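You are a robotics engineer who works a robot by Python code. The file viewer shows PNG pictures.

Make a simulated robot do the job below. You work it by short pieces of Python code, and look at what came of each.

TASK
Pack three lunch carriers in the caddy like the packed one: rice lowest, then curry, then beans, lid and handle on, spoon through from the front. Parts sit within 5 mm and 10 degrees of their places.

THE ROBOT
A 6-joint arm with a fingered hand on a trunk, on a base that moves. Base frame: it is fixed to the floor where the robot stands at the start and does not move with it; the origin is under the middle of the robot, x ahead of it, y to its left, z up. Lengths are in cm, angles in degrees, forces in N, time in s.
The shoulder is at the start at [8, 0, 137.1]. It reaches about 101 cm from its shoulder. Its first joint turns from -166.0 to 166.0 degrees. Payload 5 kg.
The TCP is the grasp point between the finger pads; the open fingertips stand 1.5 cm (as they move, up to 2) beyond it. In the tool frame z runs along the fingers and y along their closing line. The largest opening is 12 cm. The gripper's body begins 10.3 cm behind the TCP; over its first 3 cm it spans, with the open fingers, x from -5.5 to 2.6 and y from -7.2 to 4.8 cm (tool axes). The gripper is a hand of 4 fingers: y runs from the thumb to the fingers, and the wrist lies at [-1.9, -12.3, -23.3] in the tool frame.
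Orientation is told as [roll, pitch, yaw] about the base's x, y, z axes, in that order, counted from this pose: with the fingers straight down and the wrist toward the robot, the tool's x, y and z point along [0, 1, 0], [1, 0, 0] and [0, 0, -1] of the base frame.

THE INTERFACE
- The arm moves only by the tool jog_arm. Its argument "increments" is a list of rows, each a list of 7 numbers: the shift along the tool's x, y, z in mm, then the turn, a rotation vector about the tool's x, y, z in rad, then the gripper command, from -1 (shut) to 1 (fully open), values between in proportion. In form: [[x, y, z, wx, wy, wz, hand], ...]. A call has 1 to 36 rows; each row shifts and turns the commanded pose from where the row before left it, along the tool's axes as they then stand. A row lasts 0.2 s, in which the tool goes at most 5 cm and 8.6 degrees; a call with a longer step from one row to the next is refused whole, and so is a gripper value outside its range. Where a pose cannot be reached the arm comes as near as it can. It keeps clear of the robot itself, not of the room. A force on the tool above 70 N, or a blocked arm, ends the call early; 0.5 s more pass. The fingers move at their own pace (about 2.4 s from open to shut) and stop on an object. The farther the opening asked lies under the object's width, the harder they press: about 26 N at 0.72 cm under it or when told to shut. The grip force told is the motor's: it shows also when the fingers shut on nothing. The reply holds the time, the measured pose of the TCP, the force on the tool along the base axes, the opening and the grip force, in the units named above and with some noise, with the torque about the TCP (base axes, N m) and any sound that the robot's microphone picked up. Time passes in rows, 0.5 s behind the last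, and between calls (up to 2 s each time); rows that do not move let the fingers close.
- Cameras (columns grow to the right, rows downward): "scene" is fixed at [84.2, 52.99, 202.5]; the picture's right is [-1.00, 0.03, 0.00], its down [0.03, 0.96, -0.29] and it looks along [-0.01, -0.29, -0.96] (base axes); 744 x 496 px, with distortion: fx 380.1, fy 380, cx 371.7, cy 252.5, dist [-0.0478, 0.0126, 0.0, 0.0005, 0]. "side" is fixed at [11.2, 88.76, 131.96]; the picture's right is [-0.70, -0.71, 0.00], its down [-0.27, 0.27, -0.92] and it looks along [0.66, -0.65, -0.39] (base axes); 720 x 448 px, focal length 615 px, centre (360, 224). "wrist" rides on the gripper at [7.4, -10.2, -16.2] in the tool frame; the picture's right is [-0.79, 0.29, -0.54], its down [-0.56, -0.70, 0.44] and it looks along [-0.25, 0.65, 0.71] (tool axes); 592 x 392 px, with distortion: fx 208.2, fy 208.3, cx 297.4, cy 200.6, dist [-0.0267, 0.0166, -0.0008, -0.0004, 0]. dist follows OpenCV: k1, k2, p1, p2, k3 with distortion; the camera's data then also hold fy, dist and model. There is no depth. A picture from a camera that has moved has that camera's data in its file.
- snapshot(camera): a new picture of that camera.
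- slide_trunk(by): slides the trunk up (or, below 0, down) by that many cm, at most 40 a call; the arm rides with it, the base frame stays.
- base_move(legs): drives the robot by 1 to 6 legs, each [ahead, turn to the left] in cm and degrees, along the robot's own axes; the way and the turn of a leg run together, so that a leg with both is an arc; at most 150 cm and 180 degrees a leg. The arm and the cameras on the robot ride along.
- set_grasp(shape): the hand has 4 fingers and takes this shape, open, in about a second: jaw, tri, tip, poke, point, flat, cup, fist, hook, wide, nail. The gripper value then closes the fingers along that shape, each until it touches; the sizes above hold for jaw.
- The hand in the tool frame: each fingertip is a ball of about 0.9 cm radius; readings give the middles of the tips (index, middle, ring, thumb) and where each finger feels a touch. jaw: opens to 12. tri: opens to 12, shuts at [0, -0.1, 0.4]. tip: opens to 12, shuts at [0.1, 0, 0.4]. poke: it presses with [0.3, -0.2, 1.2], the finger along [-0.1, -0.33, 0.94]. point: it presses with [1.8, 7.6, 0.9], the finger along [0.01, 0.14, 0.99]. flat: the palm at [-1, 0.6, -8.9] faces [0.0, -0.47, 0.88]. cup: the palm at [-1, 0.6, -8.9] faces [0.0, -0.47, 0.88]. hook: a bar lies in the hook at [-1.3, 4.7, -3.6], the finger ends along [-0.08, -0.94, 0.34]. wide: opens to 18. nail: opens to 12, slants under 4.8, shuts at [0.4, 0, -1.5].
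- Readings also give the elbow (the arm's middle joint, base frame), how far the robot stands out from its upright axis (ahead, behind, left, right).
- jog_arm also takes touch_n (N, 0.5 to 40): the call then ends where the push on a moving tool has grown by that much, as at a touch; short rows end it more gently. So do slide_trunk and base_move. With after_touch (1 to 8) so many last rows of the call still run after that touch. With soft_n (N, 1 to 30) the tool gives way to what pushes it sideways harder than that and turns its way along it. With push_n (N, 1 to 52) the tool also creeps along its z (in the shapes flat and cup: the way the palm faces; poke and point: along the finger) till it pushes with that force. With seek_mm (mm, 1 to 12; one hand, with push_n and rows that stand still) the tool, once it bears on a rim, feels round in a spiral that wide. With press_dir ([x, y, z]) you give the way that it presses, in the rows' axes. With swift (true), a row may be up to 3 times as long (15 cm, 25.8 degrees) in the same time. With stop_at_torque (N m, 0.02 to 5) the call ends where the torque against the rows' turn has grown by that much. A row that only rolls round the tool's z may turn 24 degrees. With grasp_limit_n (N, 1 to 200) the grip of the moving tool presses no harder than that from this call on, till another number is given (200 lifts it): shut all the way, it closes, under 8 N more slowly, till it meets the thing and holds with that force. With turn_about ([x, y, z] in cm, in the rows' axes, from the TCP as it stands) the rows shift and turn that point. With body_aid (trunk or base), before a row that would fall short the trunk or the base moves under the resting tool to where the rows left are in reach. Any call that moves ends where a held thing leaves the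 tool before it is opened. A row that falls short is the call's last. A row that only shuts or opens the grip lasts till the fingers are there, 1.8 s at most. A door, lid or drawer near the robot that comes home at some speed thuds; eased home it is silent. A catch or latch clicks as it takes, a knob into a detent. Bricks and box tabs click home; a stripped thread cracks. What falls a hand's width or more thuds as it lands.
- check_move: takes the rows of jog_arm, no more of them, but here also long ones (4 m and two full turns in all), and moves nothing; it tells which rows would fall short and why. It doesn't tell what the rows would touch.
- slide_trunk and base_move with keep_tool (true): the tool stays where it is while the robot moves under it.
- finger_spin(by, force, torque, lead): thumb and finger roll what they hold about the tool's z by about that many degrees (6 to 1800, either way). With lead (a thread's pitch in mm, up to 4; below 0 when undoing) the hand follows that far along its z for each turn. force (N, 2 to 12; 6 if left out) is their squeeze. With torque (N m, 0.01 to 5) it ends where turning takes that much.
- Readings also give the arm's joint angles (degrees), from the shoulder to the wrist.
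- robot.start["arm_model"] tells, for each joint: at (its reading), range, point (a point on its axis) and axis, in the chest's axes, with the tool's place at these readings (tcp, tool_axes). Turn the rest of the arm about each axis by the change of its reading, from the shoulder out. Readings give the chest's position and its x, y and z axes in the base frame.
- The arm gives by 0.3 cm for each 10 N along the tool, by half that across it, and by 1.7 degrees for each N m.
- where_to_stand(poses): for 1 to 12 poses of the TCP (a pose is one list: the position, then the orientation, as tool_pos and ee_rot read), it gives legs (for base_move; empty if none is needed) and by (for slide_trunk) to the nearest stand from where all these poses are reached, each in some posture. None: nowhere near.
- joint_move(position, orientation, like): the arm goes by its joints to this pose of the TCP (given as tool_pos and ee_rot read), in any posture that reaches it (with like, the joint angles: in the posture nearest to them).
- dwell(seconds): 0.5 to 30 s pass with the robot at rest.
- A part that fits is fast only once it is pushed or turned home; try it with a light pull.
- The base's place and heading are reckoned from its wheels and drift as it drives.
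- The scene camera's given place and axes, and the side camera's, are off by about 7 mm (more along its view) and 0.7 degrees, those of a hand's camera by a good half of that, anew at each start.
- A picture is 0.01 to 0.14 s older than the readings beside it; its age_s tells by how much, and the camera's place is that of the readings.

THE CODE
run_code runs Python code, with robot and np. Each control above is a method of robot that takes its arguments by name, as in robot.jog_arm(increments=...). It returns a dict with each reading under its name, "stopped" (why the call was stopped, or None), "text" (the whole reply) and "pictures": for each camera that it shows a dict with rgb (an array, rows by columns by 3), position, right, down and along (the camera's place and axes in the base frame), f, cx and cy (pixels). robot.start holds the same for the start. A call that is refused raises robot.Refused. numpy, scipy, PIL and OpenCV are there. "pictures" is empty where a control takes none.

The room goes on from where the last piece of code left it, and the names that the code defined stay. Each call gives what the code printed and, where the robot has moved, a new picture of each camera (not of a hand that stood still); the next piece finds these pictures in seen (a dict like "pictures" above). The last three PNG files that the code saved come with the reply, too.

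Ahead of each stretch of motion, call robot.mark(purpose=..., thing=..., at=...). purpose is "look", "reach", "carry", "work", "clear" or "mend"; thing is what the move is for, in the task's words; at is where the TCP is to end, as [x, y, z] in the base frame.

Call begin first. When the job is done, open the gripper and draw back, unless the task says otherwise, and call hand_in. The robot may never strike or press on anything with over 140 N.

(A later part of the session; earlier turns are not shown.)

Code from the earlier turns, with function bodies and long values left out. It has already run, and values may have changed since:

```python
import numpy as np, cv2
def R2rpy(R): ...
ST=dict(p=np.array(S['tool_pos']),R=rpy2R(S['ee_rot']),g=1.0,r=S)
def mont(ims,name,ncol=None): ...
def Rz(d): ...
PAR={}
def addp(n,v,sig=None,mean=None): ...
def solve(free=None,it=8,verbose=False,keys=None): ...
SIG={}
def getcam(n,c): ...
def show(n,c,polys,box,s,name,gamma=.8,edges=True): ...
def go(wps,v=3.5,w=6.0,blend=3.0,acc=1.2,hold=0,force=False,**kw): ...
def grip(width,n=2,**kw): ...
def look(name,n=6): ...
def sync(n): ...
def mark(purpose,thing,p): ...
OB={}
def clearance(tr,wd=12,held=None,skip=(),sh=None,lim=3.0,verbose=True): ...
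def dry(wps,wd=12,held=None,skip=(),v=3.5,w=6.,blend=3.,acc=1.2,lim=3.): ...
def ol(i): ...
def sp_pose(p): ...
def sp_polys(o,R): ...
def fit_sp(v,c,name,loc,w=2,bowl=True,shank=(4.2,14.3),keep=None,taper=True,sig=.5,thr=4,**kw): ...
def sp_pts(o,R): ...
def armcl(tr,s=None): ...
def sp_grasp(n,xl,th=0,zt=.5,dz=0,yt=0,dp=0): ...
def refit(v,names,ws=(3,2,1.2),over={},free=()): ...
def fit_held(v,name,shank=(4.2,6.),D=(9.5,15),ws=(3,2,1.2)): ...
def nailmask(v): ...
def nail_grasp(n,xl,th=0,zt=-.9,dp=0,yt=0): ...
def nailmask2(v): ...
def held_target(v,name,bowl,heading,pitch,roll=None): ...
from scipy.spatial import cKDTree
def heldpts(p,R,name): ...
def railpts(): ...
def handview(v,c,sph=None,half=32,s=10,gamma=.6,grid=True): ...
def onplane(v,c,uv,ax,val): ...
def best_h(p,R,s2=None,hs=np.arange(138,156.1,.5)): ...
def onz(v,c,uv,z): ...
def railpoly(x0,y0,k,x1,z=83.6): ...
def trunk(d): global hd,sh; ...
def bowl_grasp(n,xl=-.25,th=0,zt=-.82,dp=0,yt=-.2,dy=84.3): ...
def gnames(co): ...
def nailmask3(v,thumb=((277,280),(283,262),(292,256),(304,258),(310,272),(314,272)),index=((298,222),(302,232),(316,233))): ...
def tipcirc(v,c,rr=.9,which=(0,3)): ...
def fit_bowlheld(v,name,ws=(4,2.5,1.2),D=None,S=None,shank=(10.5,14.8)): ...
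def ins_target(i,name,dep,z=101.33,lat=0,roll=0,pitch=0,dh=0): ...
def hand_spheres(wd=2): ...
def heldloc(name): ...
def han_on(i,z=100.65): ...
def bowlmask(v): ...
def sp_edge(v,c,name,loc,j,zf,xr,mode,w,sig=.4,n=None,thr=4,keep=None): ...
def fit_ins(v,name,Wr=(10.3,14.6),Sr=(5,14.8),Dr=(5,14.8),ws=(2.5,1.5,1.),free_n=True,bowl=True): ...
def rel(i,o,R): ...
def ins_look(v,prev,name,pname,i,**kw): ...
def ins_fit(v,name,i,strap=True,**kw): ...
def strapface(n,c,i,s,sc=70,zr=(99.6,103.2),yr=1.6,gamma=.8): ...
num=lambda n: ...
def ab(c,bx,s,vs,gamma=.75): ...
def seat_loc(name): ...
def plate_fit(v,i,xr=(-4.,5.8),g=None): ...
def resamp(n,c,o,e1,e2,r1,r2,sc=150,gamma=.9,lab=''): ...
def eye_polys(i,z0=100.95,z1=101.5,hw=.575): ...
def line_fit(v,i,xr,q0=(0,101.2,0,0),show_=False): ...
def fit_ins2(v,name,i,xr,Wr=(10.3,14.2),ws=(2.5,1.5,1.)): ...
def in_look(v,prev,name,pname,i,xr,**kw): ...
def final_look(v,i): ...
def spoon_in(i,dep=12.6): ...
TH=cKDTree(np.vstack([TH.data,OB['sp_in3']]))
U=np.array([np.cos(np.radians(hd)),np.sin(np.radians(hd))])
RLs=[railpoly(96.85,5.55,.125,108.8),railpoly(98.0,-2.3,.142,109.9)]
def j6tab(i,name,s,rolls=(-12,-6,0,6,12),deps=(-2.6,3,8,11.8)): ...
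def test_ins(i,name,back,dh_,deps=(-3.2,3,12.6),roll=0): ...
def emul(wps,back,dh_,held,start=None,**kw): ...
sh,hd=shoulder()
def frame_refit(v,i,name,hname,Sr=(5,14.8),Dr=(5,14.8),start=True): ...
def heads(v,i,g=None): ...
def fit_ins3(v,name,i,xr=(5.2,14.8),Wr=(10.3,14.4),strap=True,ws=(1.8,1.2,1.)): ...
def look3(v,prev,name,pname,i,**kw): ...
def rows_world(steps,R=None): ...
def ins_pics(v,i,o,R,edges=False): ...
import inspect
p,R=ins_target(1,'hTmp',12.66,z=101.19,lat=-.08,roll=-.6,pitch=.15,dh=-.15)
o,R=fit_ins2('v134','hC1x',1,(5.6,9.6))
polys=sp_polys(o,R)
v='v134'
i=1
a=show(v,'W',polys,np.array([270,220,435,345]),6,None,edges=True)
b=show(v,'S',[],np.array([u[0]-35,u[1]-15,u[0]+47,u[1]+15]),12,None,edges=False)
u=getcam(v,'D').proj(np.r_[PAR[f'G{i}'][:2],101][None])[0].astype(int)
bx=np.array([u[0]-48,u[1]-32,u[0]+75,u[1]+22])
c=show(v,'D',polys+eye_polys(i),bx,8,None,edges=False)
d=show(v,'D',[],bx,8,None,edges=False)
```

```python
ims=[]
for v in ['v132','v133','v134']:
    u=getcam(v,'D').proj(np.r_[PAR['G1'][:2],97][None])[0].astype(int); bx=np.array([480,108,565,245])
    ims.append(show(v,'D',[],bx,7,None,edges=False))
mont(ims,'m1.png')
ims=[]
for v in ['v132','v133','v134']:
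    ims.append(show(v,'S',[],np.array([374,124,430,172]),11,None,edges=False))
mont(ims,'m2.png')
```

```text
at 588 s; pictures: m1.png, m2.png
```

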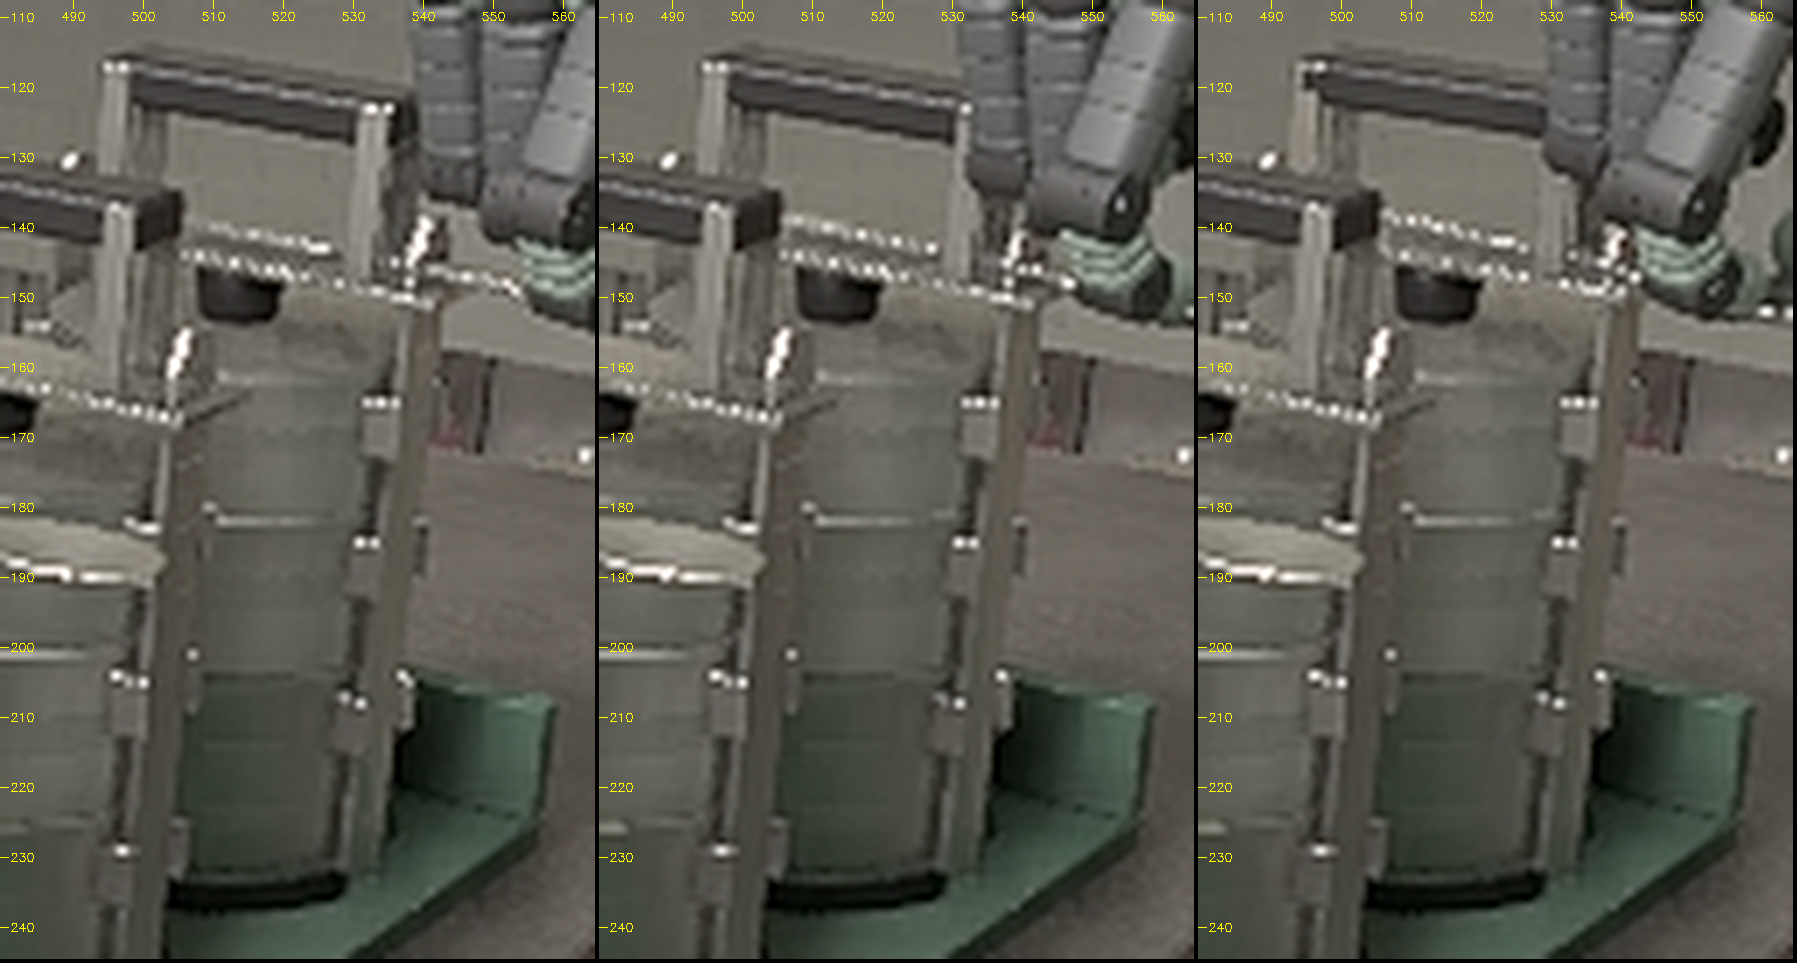

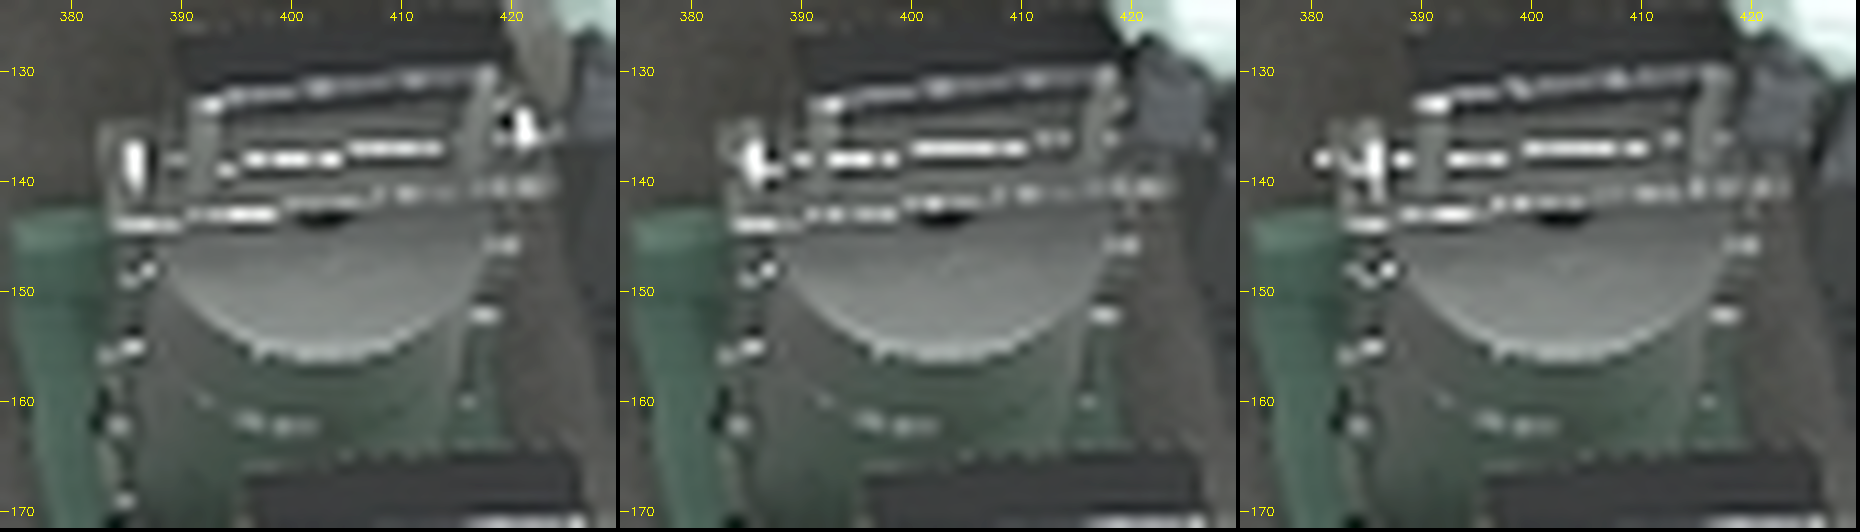

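```python
look('v134b',n=8)
v='v134b'; addp('n_v134b',PAR['n_v133'].copy(),[.1]*6)
ims=[]
for i,dep in ((1,12.7),(3,12.56)):
    o,R=spoon_in(i,dep); o=o+[0,0,.08]; polys=sp_polys(o,R)
    u=getcam(v,'S').proj(np.r_[PAR[f'G{i}'][:2],101][None])[0].astype(int); bx=np.array([u[0]-30,u[1]-9,u[0]+48,u[1]+9])
    a=show(v,'S',polys,bx,12,None,edges=False); b=show(v,'S',[],bx,12,None,edges=False)
    u=getcam(v,'D').proj((o+R[:,0]*1)[None])[0].astype(int); bx=np.array([u[0]-26,u[1]-10,u[0]+26,u[1]+10])
    c=show(v,'D',polys,bx,18,None,edges=False); d=show(v,'D',[],bx,18,None,edges=False)
    ims.append(np.vstack([a[:,:936],b[:,:936],c[:,:936],d[:,:936]]))
mont(ims,'m1.png')
```

```text
at 588 s; pictures: m1.png
```

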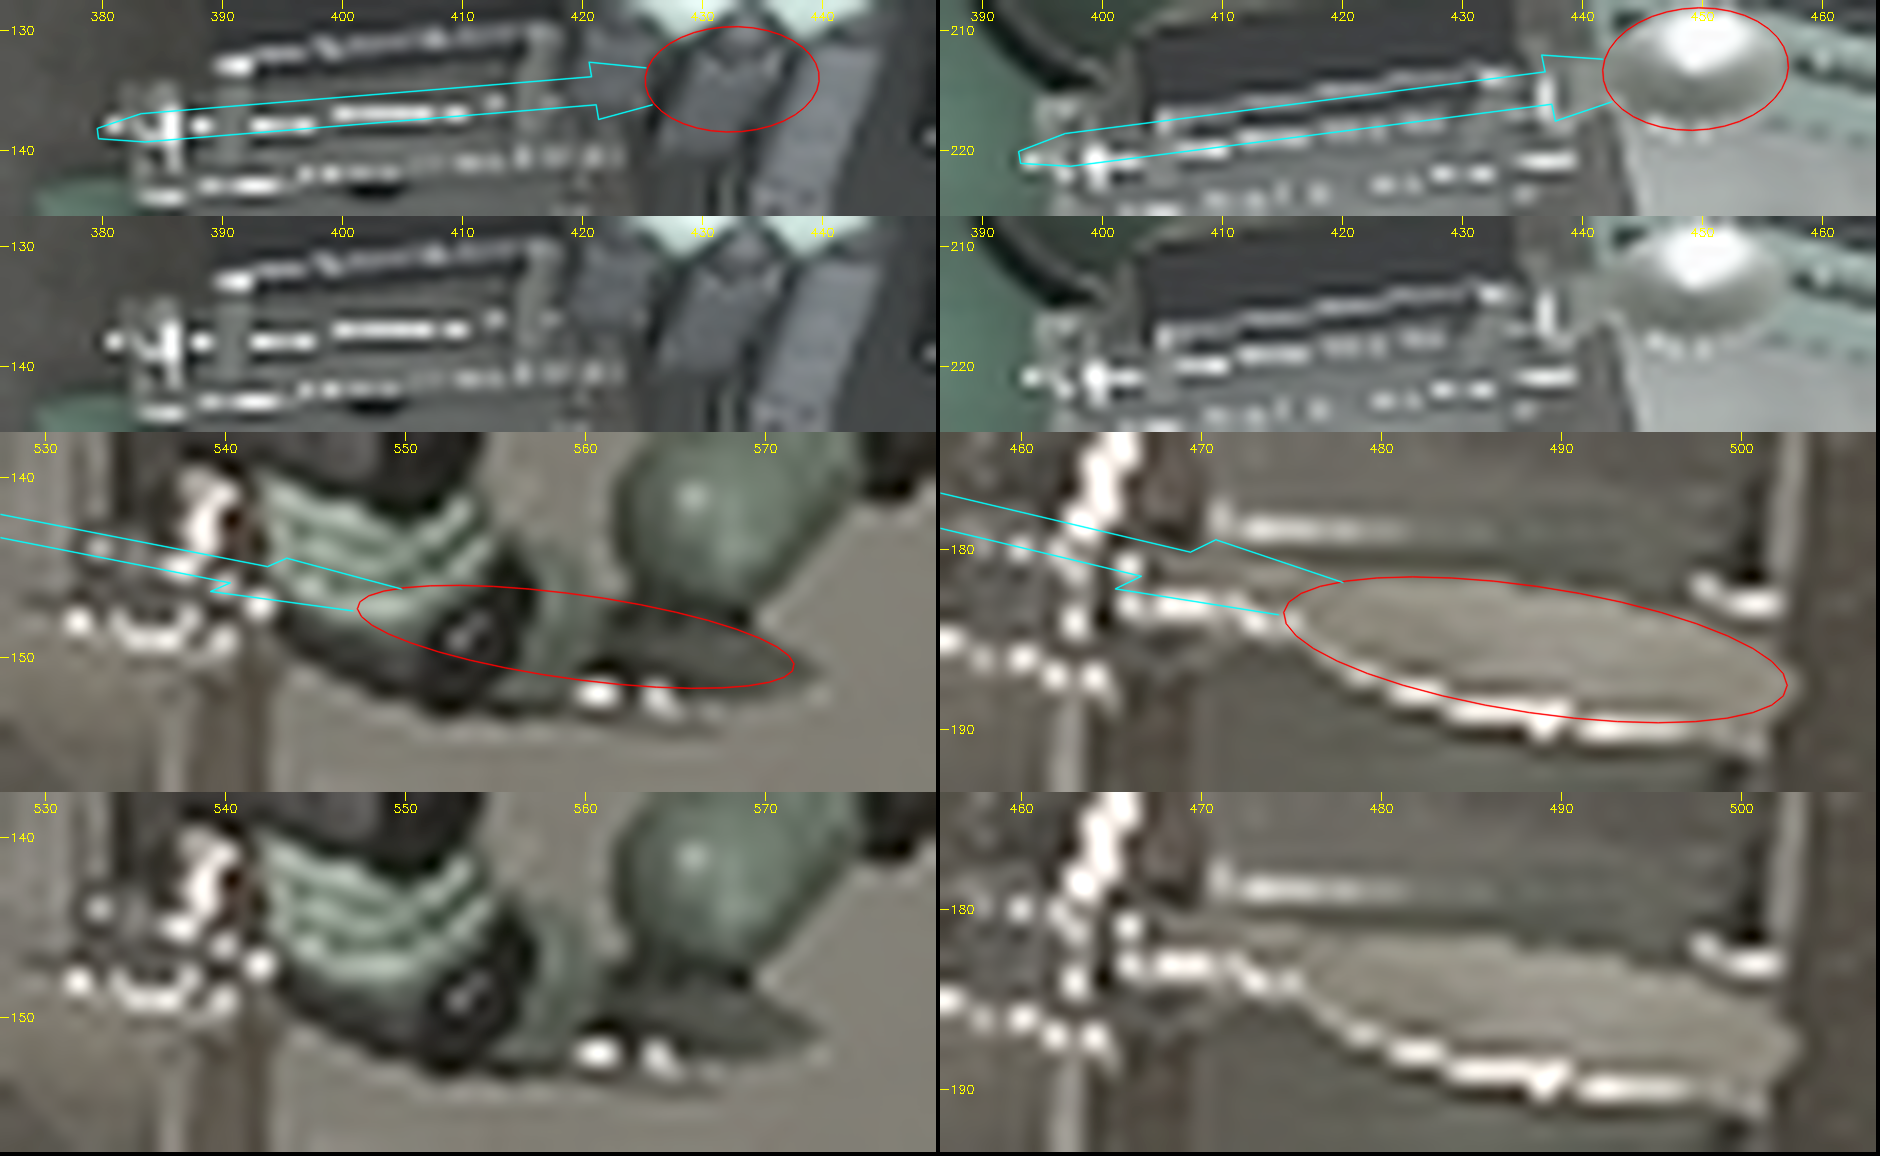

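```python
addp('n_v134',PAR['n_v133'].copy(),[.1]*6); sync('v134')
mark('clear','spoon 2',ST['p']+np.array([-1.5,0,9]))
r=grip(3.6,2)
print(r['text'])
```

```text
t 589.6 stop None p [ 62.11 -14.   100.67] rpy [-0.54  0.96 88.78] F [0.1, -0.3, 0.5] M [0.01, -0.03, 0.01] w 3.61 gf 0.2 q [45.1, 4.1, 0.0, 108.0, 30.8, -92.1, -54.7] h 155.4
    mean force: [-0.46, 0.21, -0.12]
   tips [[0.29, 2.78, -1.41], [-1.07, -0.41, -5.59], [-3.28, -0.84, -6.62], [0.27, -2.78, -1.69]]
time: 589.6
tool_pos: [61.6, -14.72, 100.57]
ee_rot: [-0.5, 1.0, 87.2]
ft_force: [0.1, -0.3, 0.5]
mean force: [-0.46, 0.21, -0.12]
moment: [0.01, -0.03, 0.01]
gripper_width: 3.61
gripper_force: 0.2
shape: nail
fingertips: [[0.29, 2.78, -1.41], [-1.07, -0.41, -5.59], [-3.28, -0.84, -6.62], [0.27, -2.78, -1.69]]
joint angles: [45.1, 4.1, 0.0, 108.0, 30.8, -92.1, -54.7]
elbow: [33.23, -40.98, 115.05]
joints allow a turn about the tool's z of: [130.0, -40.0]
trunk travel left (down, up): [-83.2, 0.8]
robot x, y, heading: [24.72, -51.48, 71.1]
stands out: [54.4, 29.6, 33.8, 34.1]
chest position: [24.49, -51.63, 155.4]
chest axes: [[0.3254, 0.9456, 0.0], [-0.9456, 0.3254, 0.0], [0.0, 0.0, 1.0]]
at 590 s; pictures: scene, wrist, side
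```

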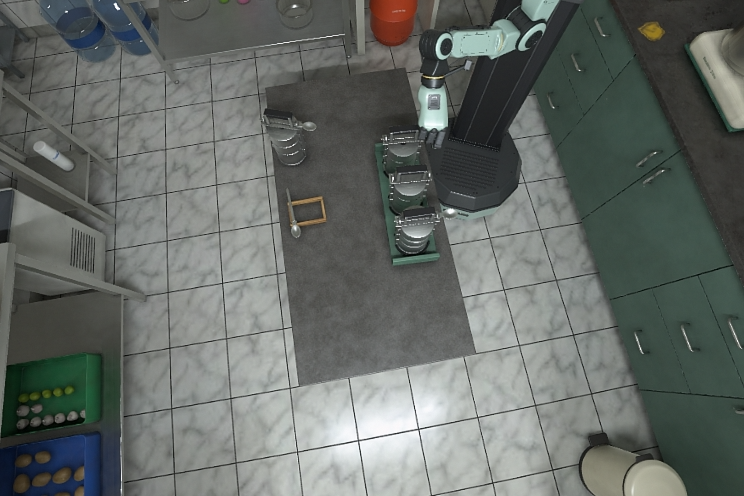

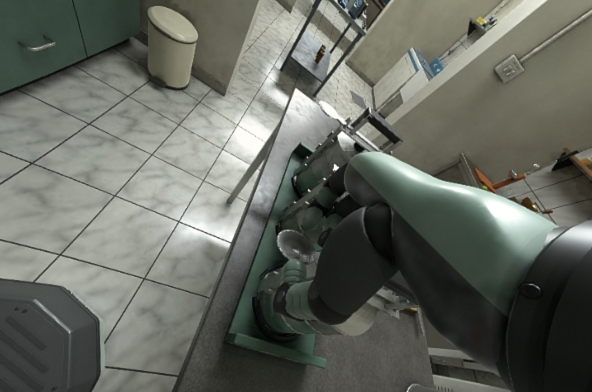

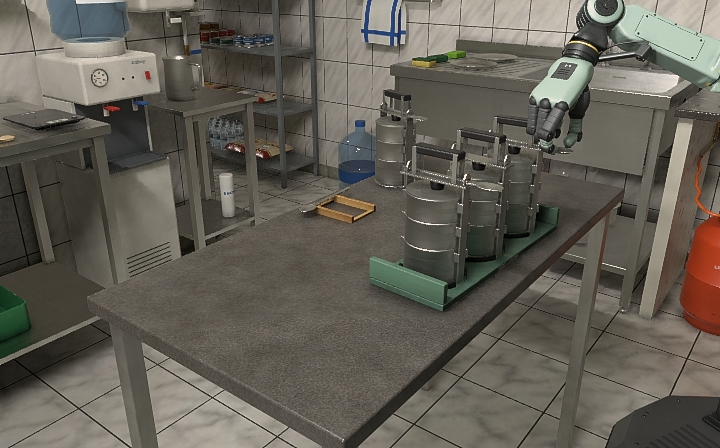

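```python
look('v135',n=6); addp('n_v135',PAR['n_v133'].copy(),[.1]*6)
print(PAR['Q3b'], [k for k in PAR if k.startswith('Q')])
print({k:len(v) for k,v in OB.items()})
```

```text
[106.88   9.4   83.7   -0.33   0.11 -82.47] ['Q1', 'Q2', 'Q3', 'Q1b', 'Q2b', 'Q3b', 'Q1c', 'Q2c', 'Q1d', 'Q1e', 'Q1f', 'Q2d']
{'G1': 144, 'G2': 144, 'packed': 576, 'walls': 192, 'S1': 408, 'G3': 144, 'S3': 408, 'S2': 408, 'h1': 85, 'h2': 85, 'h3': 85, 'rack': 795, 'P2': 174, 'P3': 174, 'sp_in3': 174}
at 590 s; pictures: none, as the robot has not moved
```

```python
v='v135'
addp('Q3c',np.array([106.8,9.4,83.7,0,0,-79.]),[.6,.6,.08,2,.6,4])
loc=(['Q3c'],sp_pose)
for w in (3,2,1.3):
    fit_sp(v,'S','Q3c',loc,w,shank=(4.2,14.3))
    fit_sp(v,'D','Q3c',loc,w,shank=(4.2,14.3))
    solve(['Q3c'],it=3)
print(PAR['Q3c'],SIG['Q3c'])
o,R=sp_pose(PAR['Q3c']); polys=sp_polys(o,R)
a=show(v,'S',polys+RLs,np.array([278,180,335,245]),14,None,edges=True); b=show(v,'D',polys+RLs,np.array([292,180,382,230]),11,None,edges=True); c=show(v,'D',[],np.array([292,180,382,230]),11,None,edges=False)
mont([a,np.vstack([b,c])],'m1.png')
```

```text
[106.7    9.46  83.72   0.38  -0.21 -78.03] [0.05 0.06 0.05 1.59 0.32 0.29]
at 590 s; pictures: m1.png
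```

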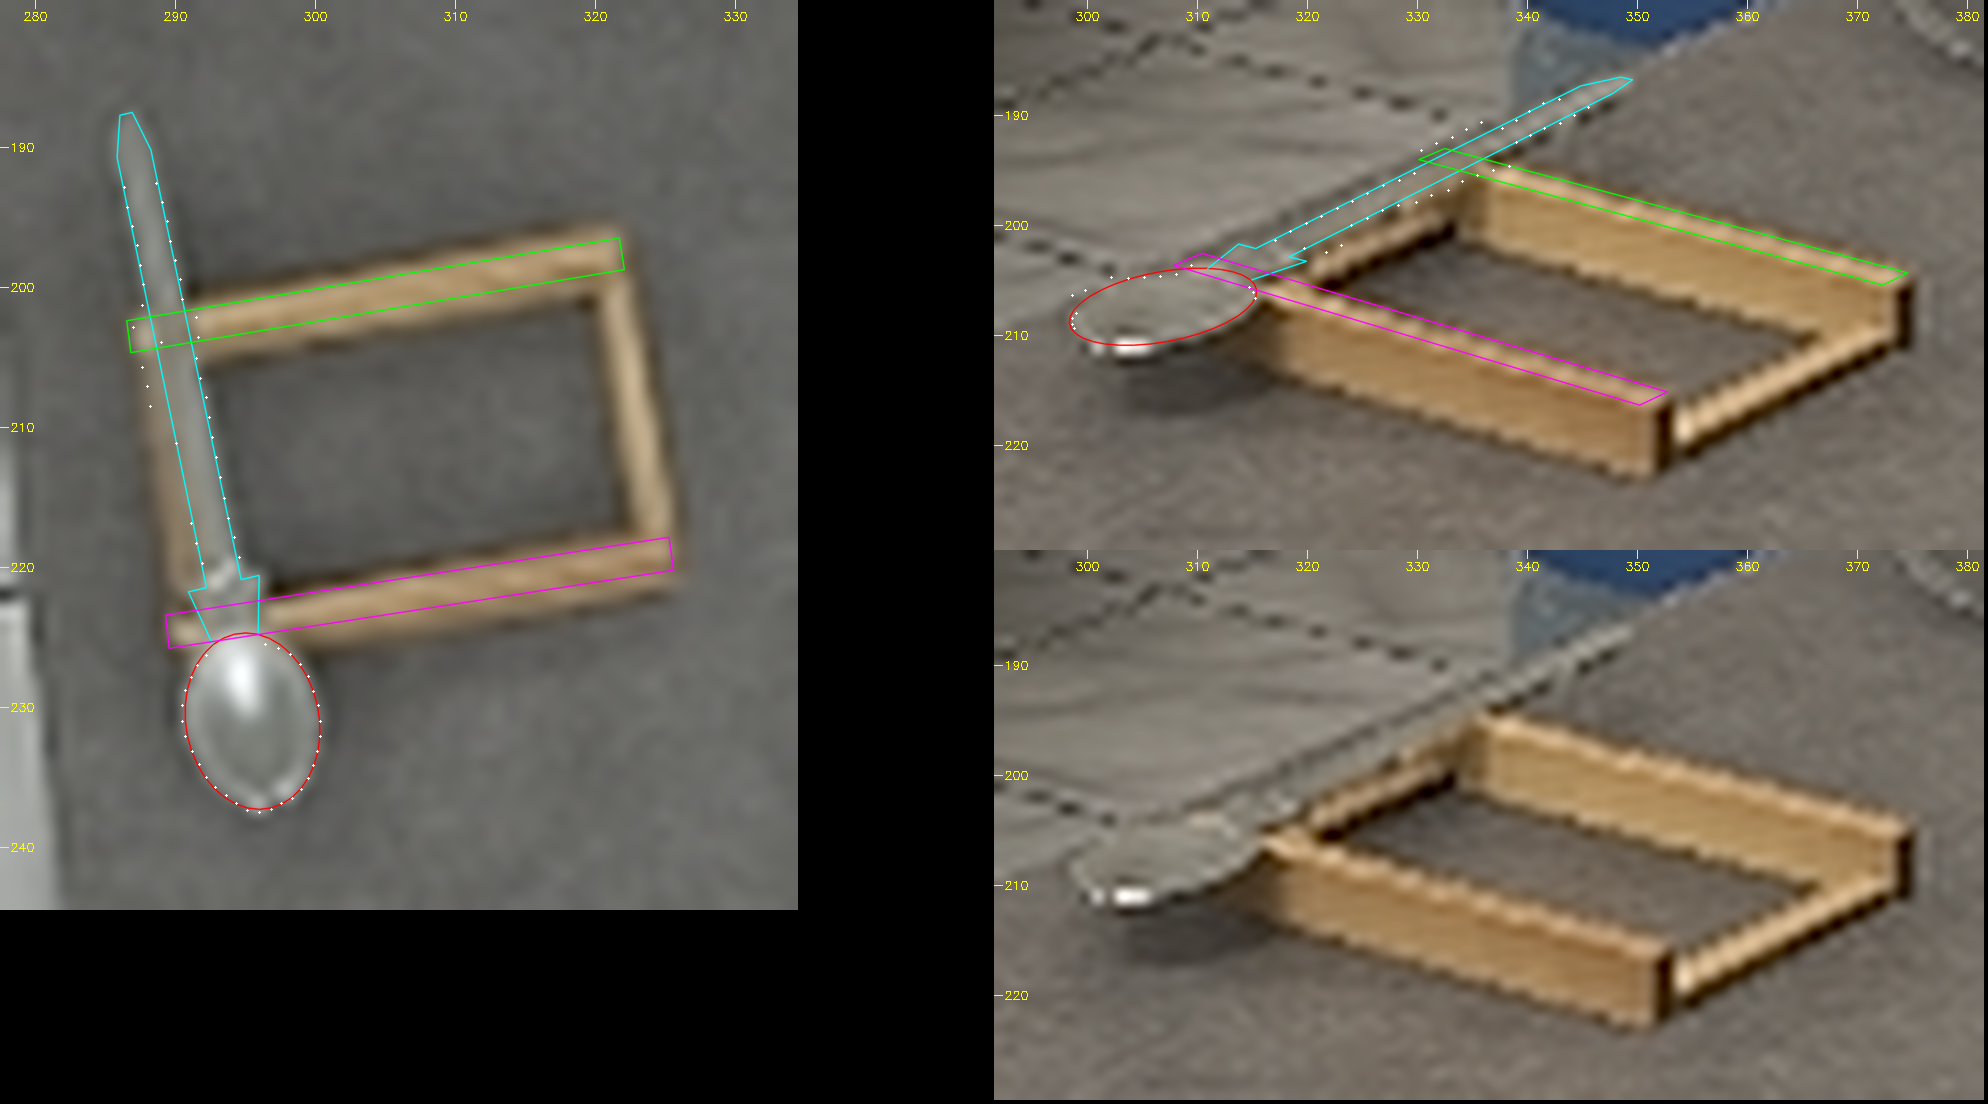

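```python
sync('v135')
OB['sp_in1']=sp_pts(*spoon_in(1)); OB.pop('P2',None); OB['P3']=sp_pts(*sp_pose(PAR['Q3c']))
print(TH.data.shape, TH.data[:,2].max())
TH=cKDTree(np.vstack([TH.data,OB['sp_in1']]))
ux=Rz(PAR['G1'][2])[:,0]; p0,R0=ST['p'].copy(),ST['R'].copy()
pa=p0-1.2*ux+[0,0,1.6]; pb=pa+[0,0,9.]-.3*ux
RET=[(pa,R0,None),(pb,R0,None)]
tr=dry(RET,wd=3.6,v=2.5,blend=1.,acc=.6,skip=('sp_in1',)); armcl(tr)
for f in np.arange(0,41,5):
    s=sh+np.r_[f*U,0]; print(f,end=' '); clearance([(pb+np.r_[f*U,0],R0)],3.6,sh=s,lim=5.); 
pg,Rg=bowl_grasp('Q3c',xl=-.15,th=-1,zt=-.82,dp=1.5,yt=-.1,dy=85)
print(pg,R2rpy(Rg))
for f in (30,34,37,40,43):
    s2=sh[:2]+f*U; print(f,s2,best_h(pg,Rg,s2),end=' '); armcl([(pg,Rg)],np.r_[s2,sh[2]])
```

```text
(861, 3) 105.54
rows 10 j6 max 107 (row 9) reach max 50.5 al min 9 | {('mid', 'G1'): (2.4, 0), ('ring', 'G1'): (1.9, 0), ('tip', 'h1'): (2.5, 0), ('mid', 'h1'): (2.4, 0), ('ring', 'h1'): (-0.0, 0)}
   every row is in reach
   arm over handles 18.5 (row 0) d 43.8..50.5 j6 107
0 rows 1 j6 max 107 (row 0) reach max 43.8 al min 15 | {}
5 rows 1 j6 max 107 (row 0) reach max 43.8 al min 15 | {}
10 rows 1 j6 max 107 (row 0) reach max 43.8 al min 15 | {}
15 rows 1 j6 max 107 (row 0) reach max 43.8 al min 15 | {}
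20 rows 1 j6 max 107 (row 0) reach max 43.8 al min 15 | {}
25 rows 1 j6 max 107 (row 0) reach max 43.8 al min 15 | {}
30 rows 1 j6 max 107 (row 0) reach max 43.8 al min 15 | {}
35 rows 1 j6 max 107 (row 0) reach max 43.8 al min 15 | {}
40 rows 1 j6 max 107 (row 0) reach max 43.8 al min 15 | {}
[106.82   9.29  82.9 ] [ 1.29 -1.    6.97]
30 [ 37.21 -15.74] (3.5, 148.5, 74.4)    arm over handles 7.0 (row 0) d 78.5..78.5 j6 22
34 [ 38.39 -11.92] (4.4, 151.5, 74.3)    arm over handles 7.4 (row 0) d 76.7..76.7 j6 20
37 [39.28 -9.06] (5.1, 153.5, 74.3)    arm over handles 7.9 (row 0) d 75.4..75.4 j6 19
40 [40.17 -6.19] (6.2, 155.5, 74.5)    arm over handles 5.8 (row 0) d 74.3..74.3 j6 26
43 [41.06 -3.33] (5.3, 156.0, 73.8)    arm over handles 4.3 (row 0) d 73.2..73.2 j6 30
at 590 s; pictures: scene, wrist, side
```

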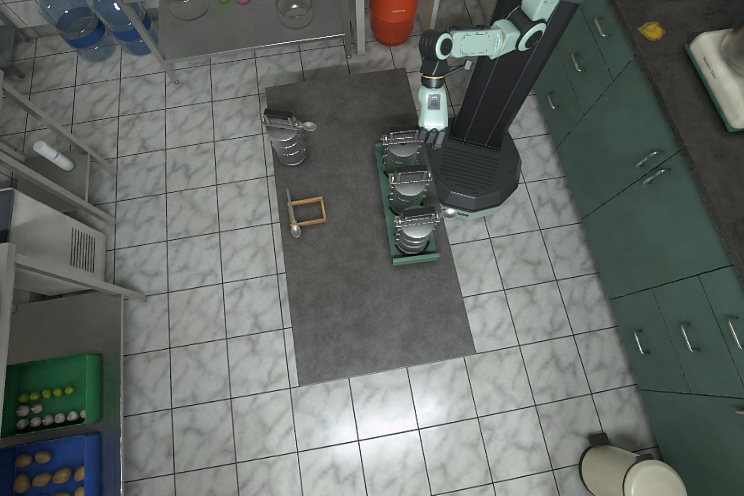

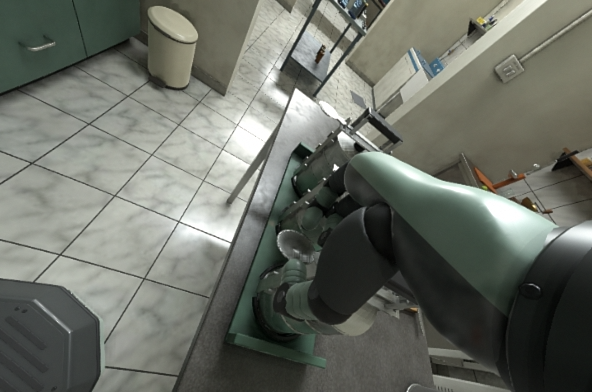

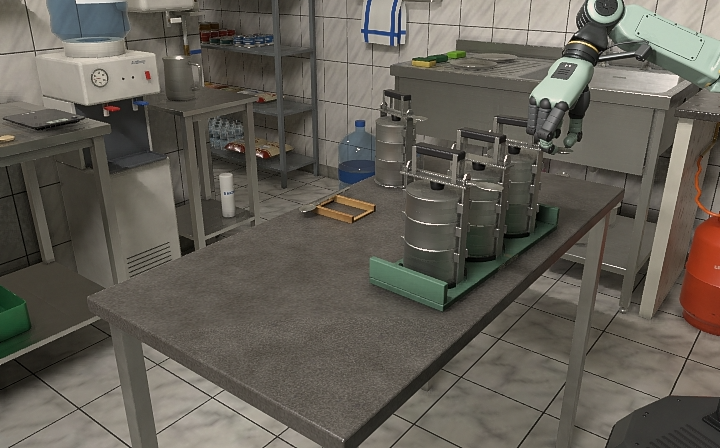

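```python
pb=pa+[0,0,7.5]-.3*ux
mark('clear','spoon 2',pb)
r=go([(pa,R0,None),(pb,R0,None)],2.5,6.,1.,acc=.5,touch_n=None) if False else go([(pa,R0,None),(pb,R0,None)],2.5,6.,1.,acc=.5)
look('v136',n=3); addp('n_v136',PAR['n_v133'].copy(),[.1]*6); v='v136'
ims=[]
for i,dep in ((1,12.56),(3,12.56)):
    o,R=spoon_in(i,dep); polys=sp_polys(o,R)
    u=getcam(v,'S').proj(np.r_[PAR[f'G{i}'][:2],101][None])[0].astype(int); bx=np.array([u[0]-30,u[1]-12,u[0]+48,u[1]+12])
    a=show(v,'S',polys,bx,12,None,edges=False); b=show(v,'S',[],bx,12,None,edges=False)
    u=getcam(v,'D').proj((o+R[:,0]*5)[None])[0].astype(int); bx=np.array([u[0]-52,u[1]-28,u[0]+42,u[1]+14])
    c=show(v,'D',polys,bx,10,None,edges=False); d=show(v,'D',[],bx,10,None,edges=False)
    ims.append(np.vstack([a[:,:936],b[:,:936],c[:,:936],d[:,:936]]))
mont(ims,'m1.png'); plate_fit(v,1,xr=(-4,6))
```

```text
t 591.8 stop None p [ 60.8  -14.09 109.68] rpy [-0.53  1.03 88.61] F [-0.1, -0.2, 0.7] M [-0.01, -0.01, 0.03] w 3.58 gf 0.0 q [44.4, 7.4, 0.0, 120.4, 31.8, -105.2, -45.9] h 155.4
v136 PL1 [ -0.12 100.78   0.51   0.88] [0.05 0.03 0.79 0.6 ]
at 592 s; pictures: scene, wrist, side, m1.png
```

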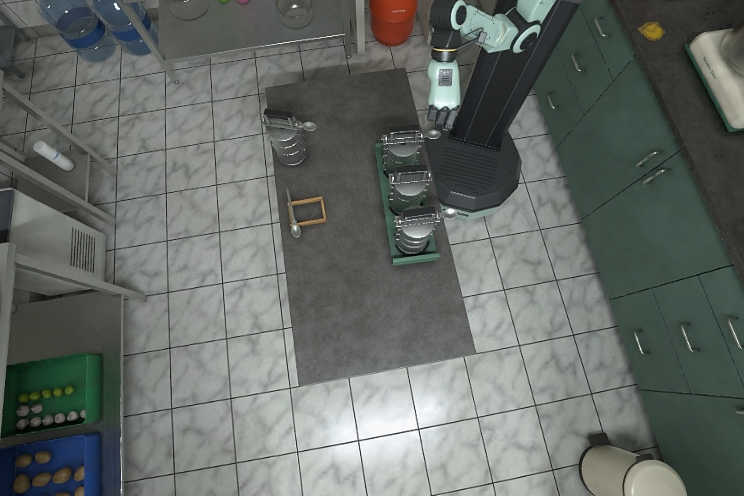

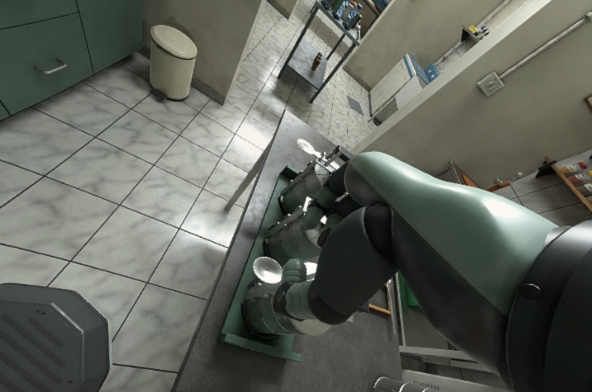

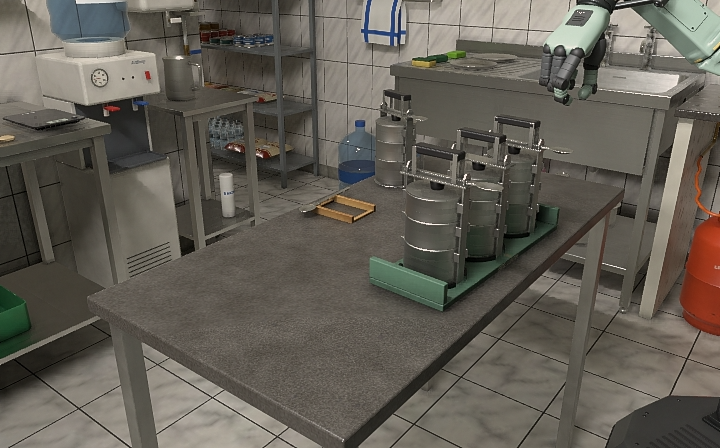

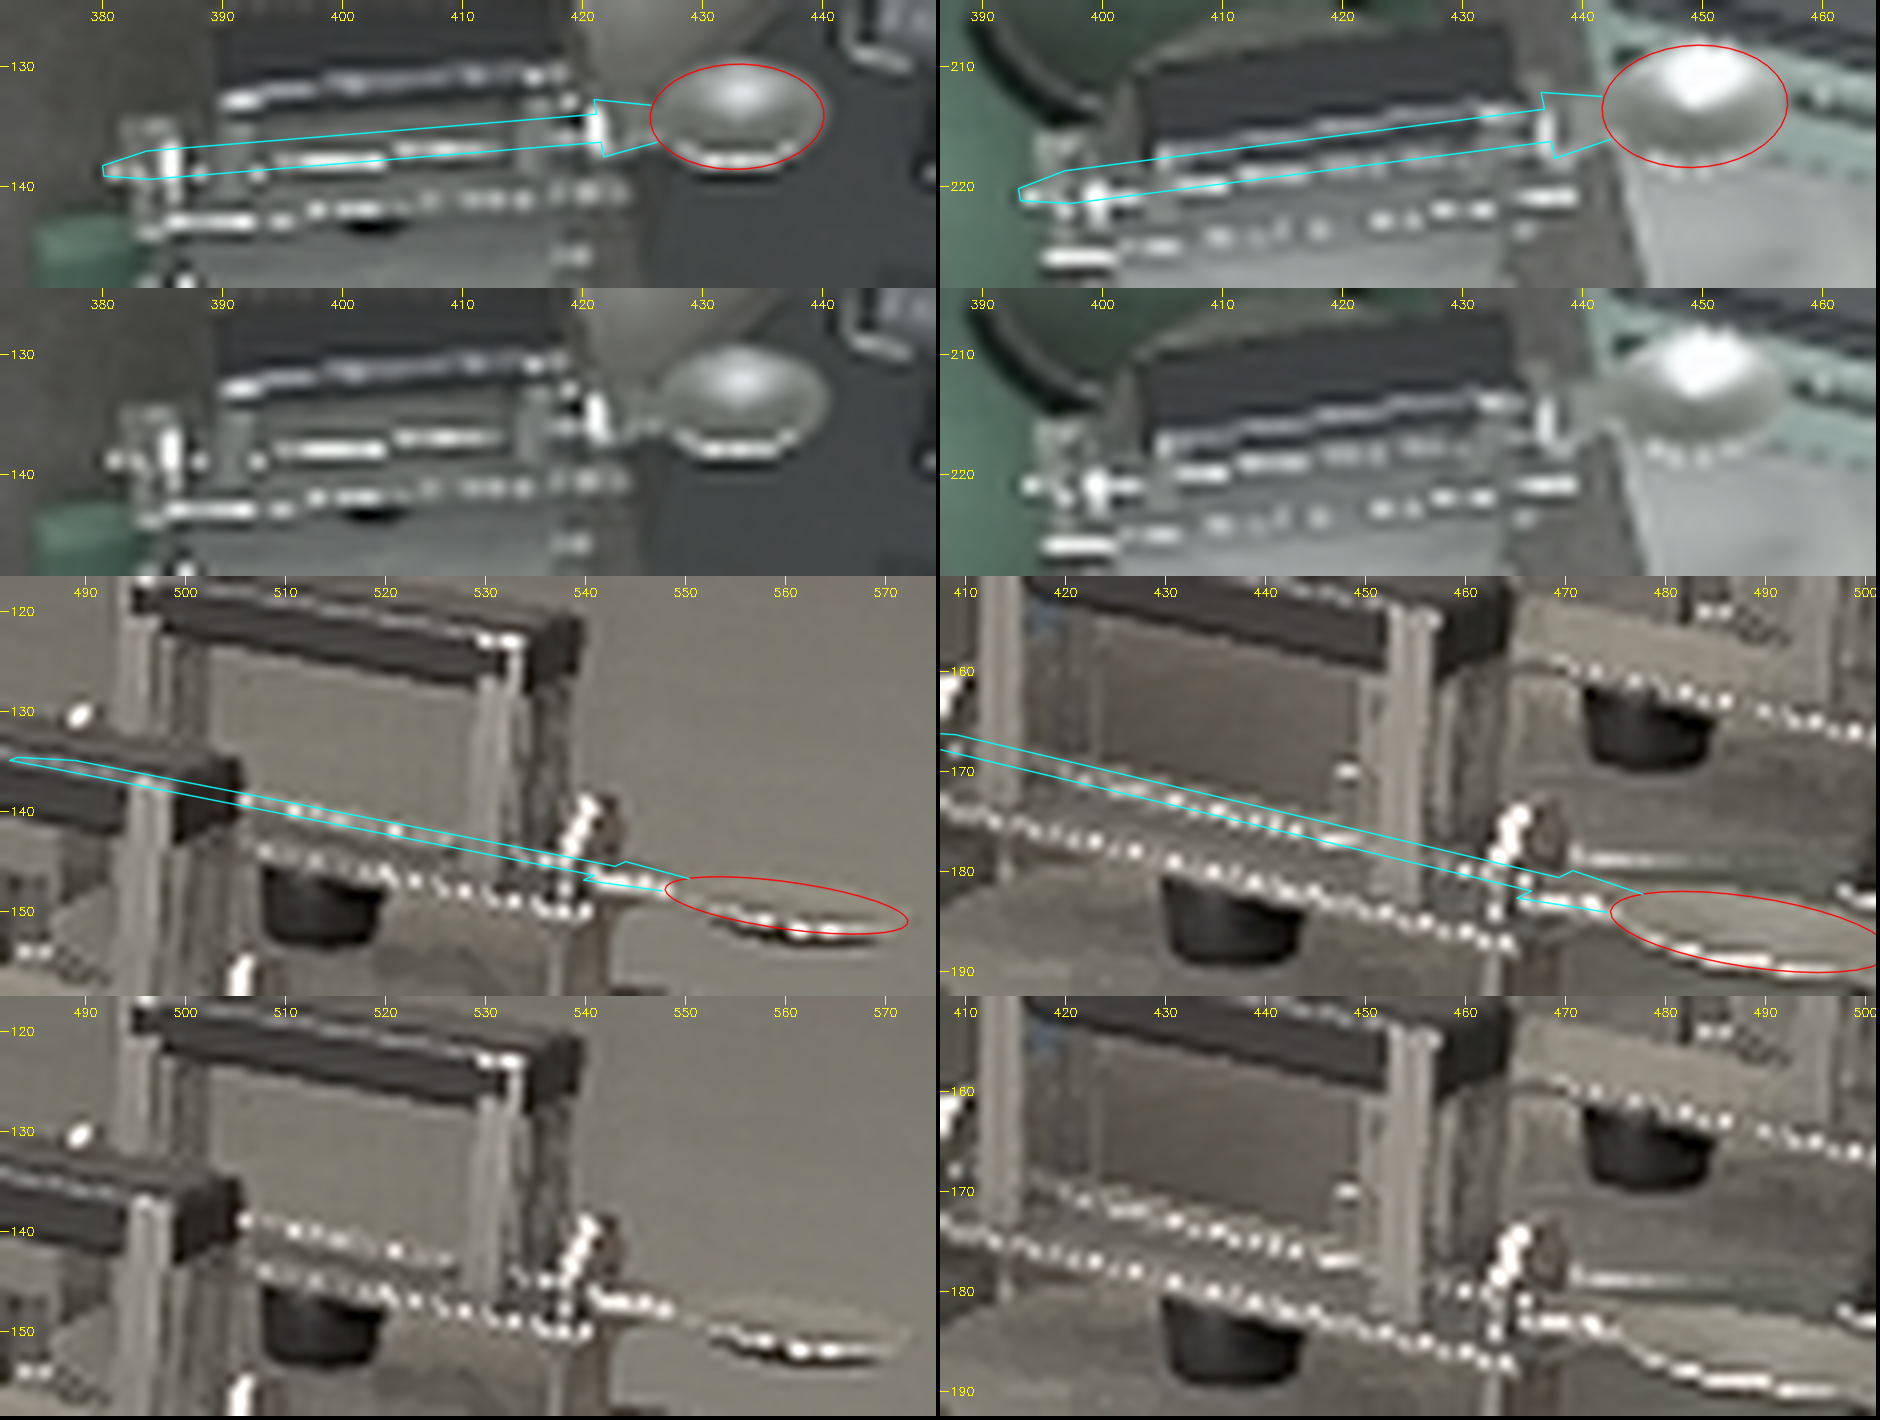

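```python
print([k for k in PAR if not k.startswith('n_')])
def depth_fit(v,i,name,cams='SW'):
    g=PAR[f'G{i}']; o,R=spoon_in(i,12.55)
    addp(name,np.r_[o,0,0,g[2]],[.4,.2,.06,3,.4,.6]); loc=([name],sp_pose)
    for w in (2,1.3,1.):
        for c in cams:
            if c=='W': fit_sp(v,c,name,loc,w*1.5,shank=None,taper=False)
            else: fit_sp(v,c,name,loc,w,shank=None,taper=False,sig=.35)
        solve([name],it=3)
    o,R=sp_pose(PAR[name]); print(name,PAR[name],SIG[name]); rel(i,o,R); return o,R
o,R=depth_fit('v136',1,'F1s','S'); o3,R3=depth_fit('v136',3,'F3s','S')
a=show('v136','S',sp_polys(o,R),np.array([410,122,446,146]),24,None,edges=True); b=show('v136','S',sp_polys(o3,R3),np.array([426,202,462,226]),24,None,edges=True)
c=show('v136','S',[],np.array([258,104,322,140]),14,None,edges=False)
d=show('v136','W',sp_polys(o,R),np.array([240,245,320,300]),11,None,edges=False)
mont([np.vstack([a[:,:860],c[:,:860]]),np.vstack([b[:,:860],d[:,:860]])],'m1.png')
```

```text
['S', 'D', 'HE', 'st0', 'st1', 'r1a+', 'r1a-', 'r1b+', 'r1b-', 'r2a+', 'r2a-', 'r2b+', 'r2b-', 'r3a+', 'r3a-', 'r3b+', 'r3b-', 'w1+', 'w1-', 'w2+', 'w2-', 'dot', 'f1+', 'f1-', 'f2+', 'f2-', 'f3+', 'f3-', 't--', 't++', 'k1', 'k2', 'k3', 'sp1tip', 'sp2tip', 'sp3tip', 'zt', 'FD', 'F1', 'F2', 'F3', 'CAD', 'TD', 'R1', 'R2', 'R3', 'C1', 'C2', 'C3', 'B1', 'B2', 'B3', 'hF1', 'F1s', 'hF2', 'hF3', 'st2', 'LF', 'FT', 'zs', 'G1', 'G2', 'LG', 'TW', 'hR1', 'hC1', 'sR1', 'PK', 'PZ', 'sC1', 'hB1', 'sB1', 'hLF', 'G3', 'st3', 'hR3', 'sR3', 'st4', 'hR2', 'sR2', 'hC2', 'sC2', 'hC3', 'sC3', 'hB2', 'sB2', 'hB3', 'sB3', 'LD', 'L1', 'L2', 'L3', 'hL1', 'OL3', 'hL2', 'OL2', 'hL3', 'HD', 'HZ', 'H1', 'H2', 'H3', 'OL1', 'hH1', 'hH2', 'hH3', 'SP', 'P1', 'P2', 'P3', 'hS0', 'P1b', 'P2b', 'P3b', 'tmp', 'Q1', 'Q2', 'Q3', 'Q1b',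 'Q2b', 'Q3b', 'Q1c', 'hS1', 'Q2c', 'Q1d', 'hS1b', 'Q1e', 'hS1c', 'Q1f', 'Q2d', 'tmp2', 'hB1b', 'PL3', 'PL2', 'PL1', 'hB1c', 'hB1d', 'G3n', 'hB1e', 'hB1f', 'hB1g', 'LN', 'hB1h', 'hTmp', 'hB1i', 'hC1s', 'hC1t', 'st5', 'hC1u', 'G1n', 'hC1v', 'hC1w', 'hC1x', 'hC1y', 'hC1z', 'Q3c']
F1s [ 62.06 -13.95 101.08 -10.6    0.74   3.16] [0.05 0.05 0.05 0.34 0.3  0.56]
  tip depth 12.64 lat -0.04 z 100.87 | at front eye lat 0.01 z 101.03 | at rear eye lat -0.04 z 100.89 | dh -0.24
F3s [ 59.61  12.12 101.1    4.83  -0.02   5.65] [0.06 0.04 0.06 2.17 0.4  0.59]
  tip depth 12.49 lat -0.17 z 101.11 | at front eye lat -0.17 z 101.10 | at rear eye lat -0.17 z 101.11 | dh 0.03
at 592 s; pictures: m1.png
```

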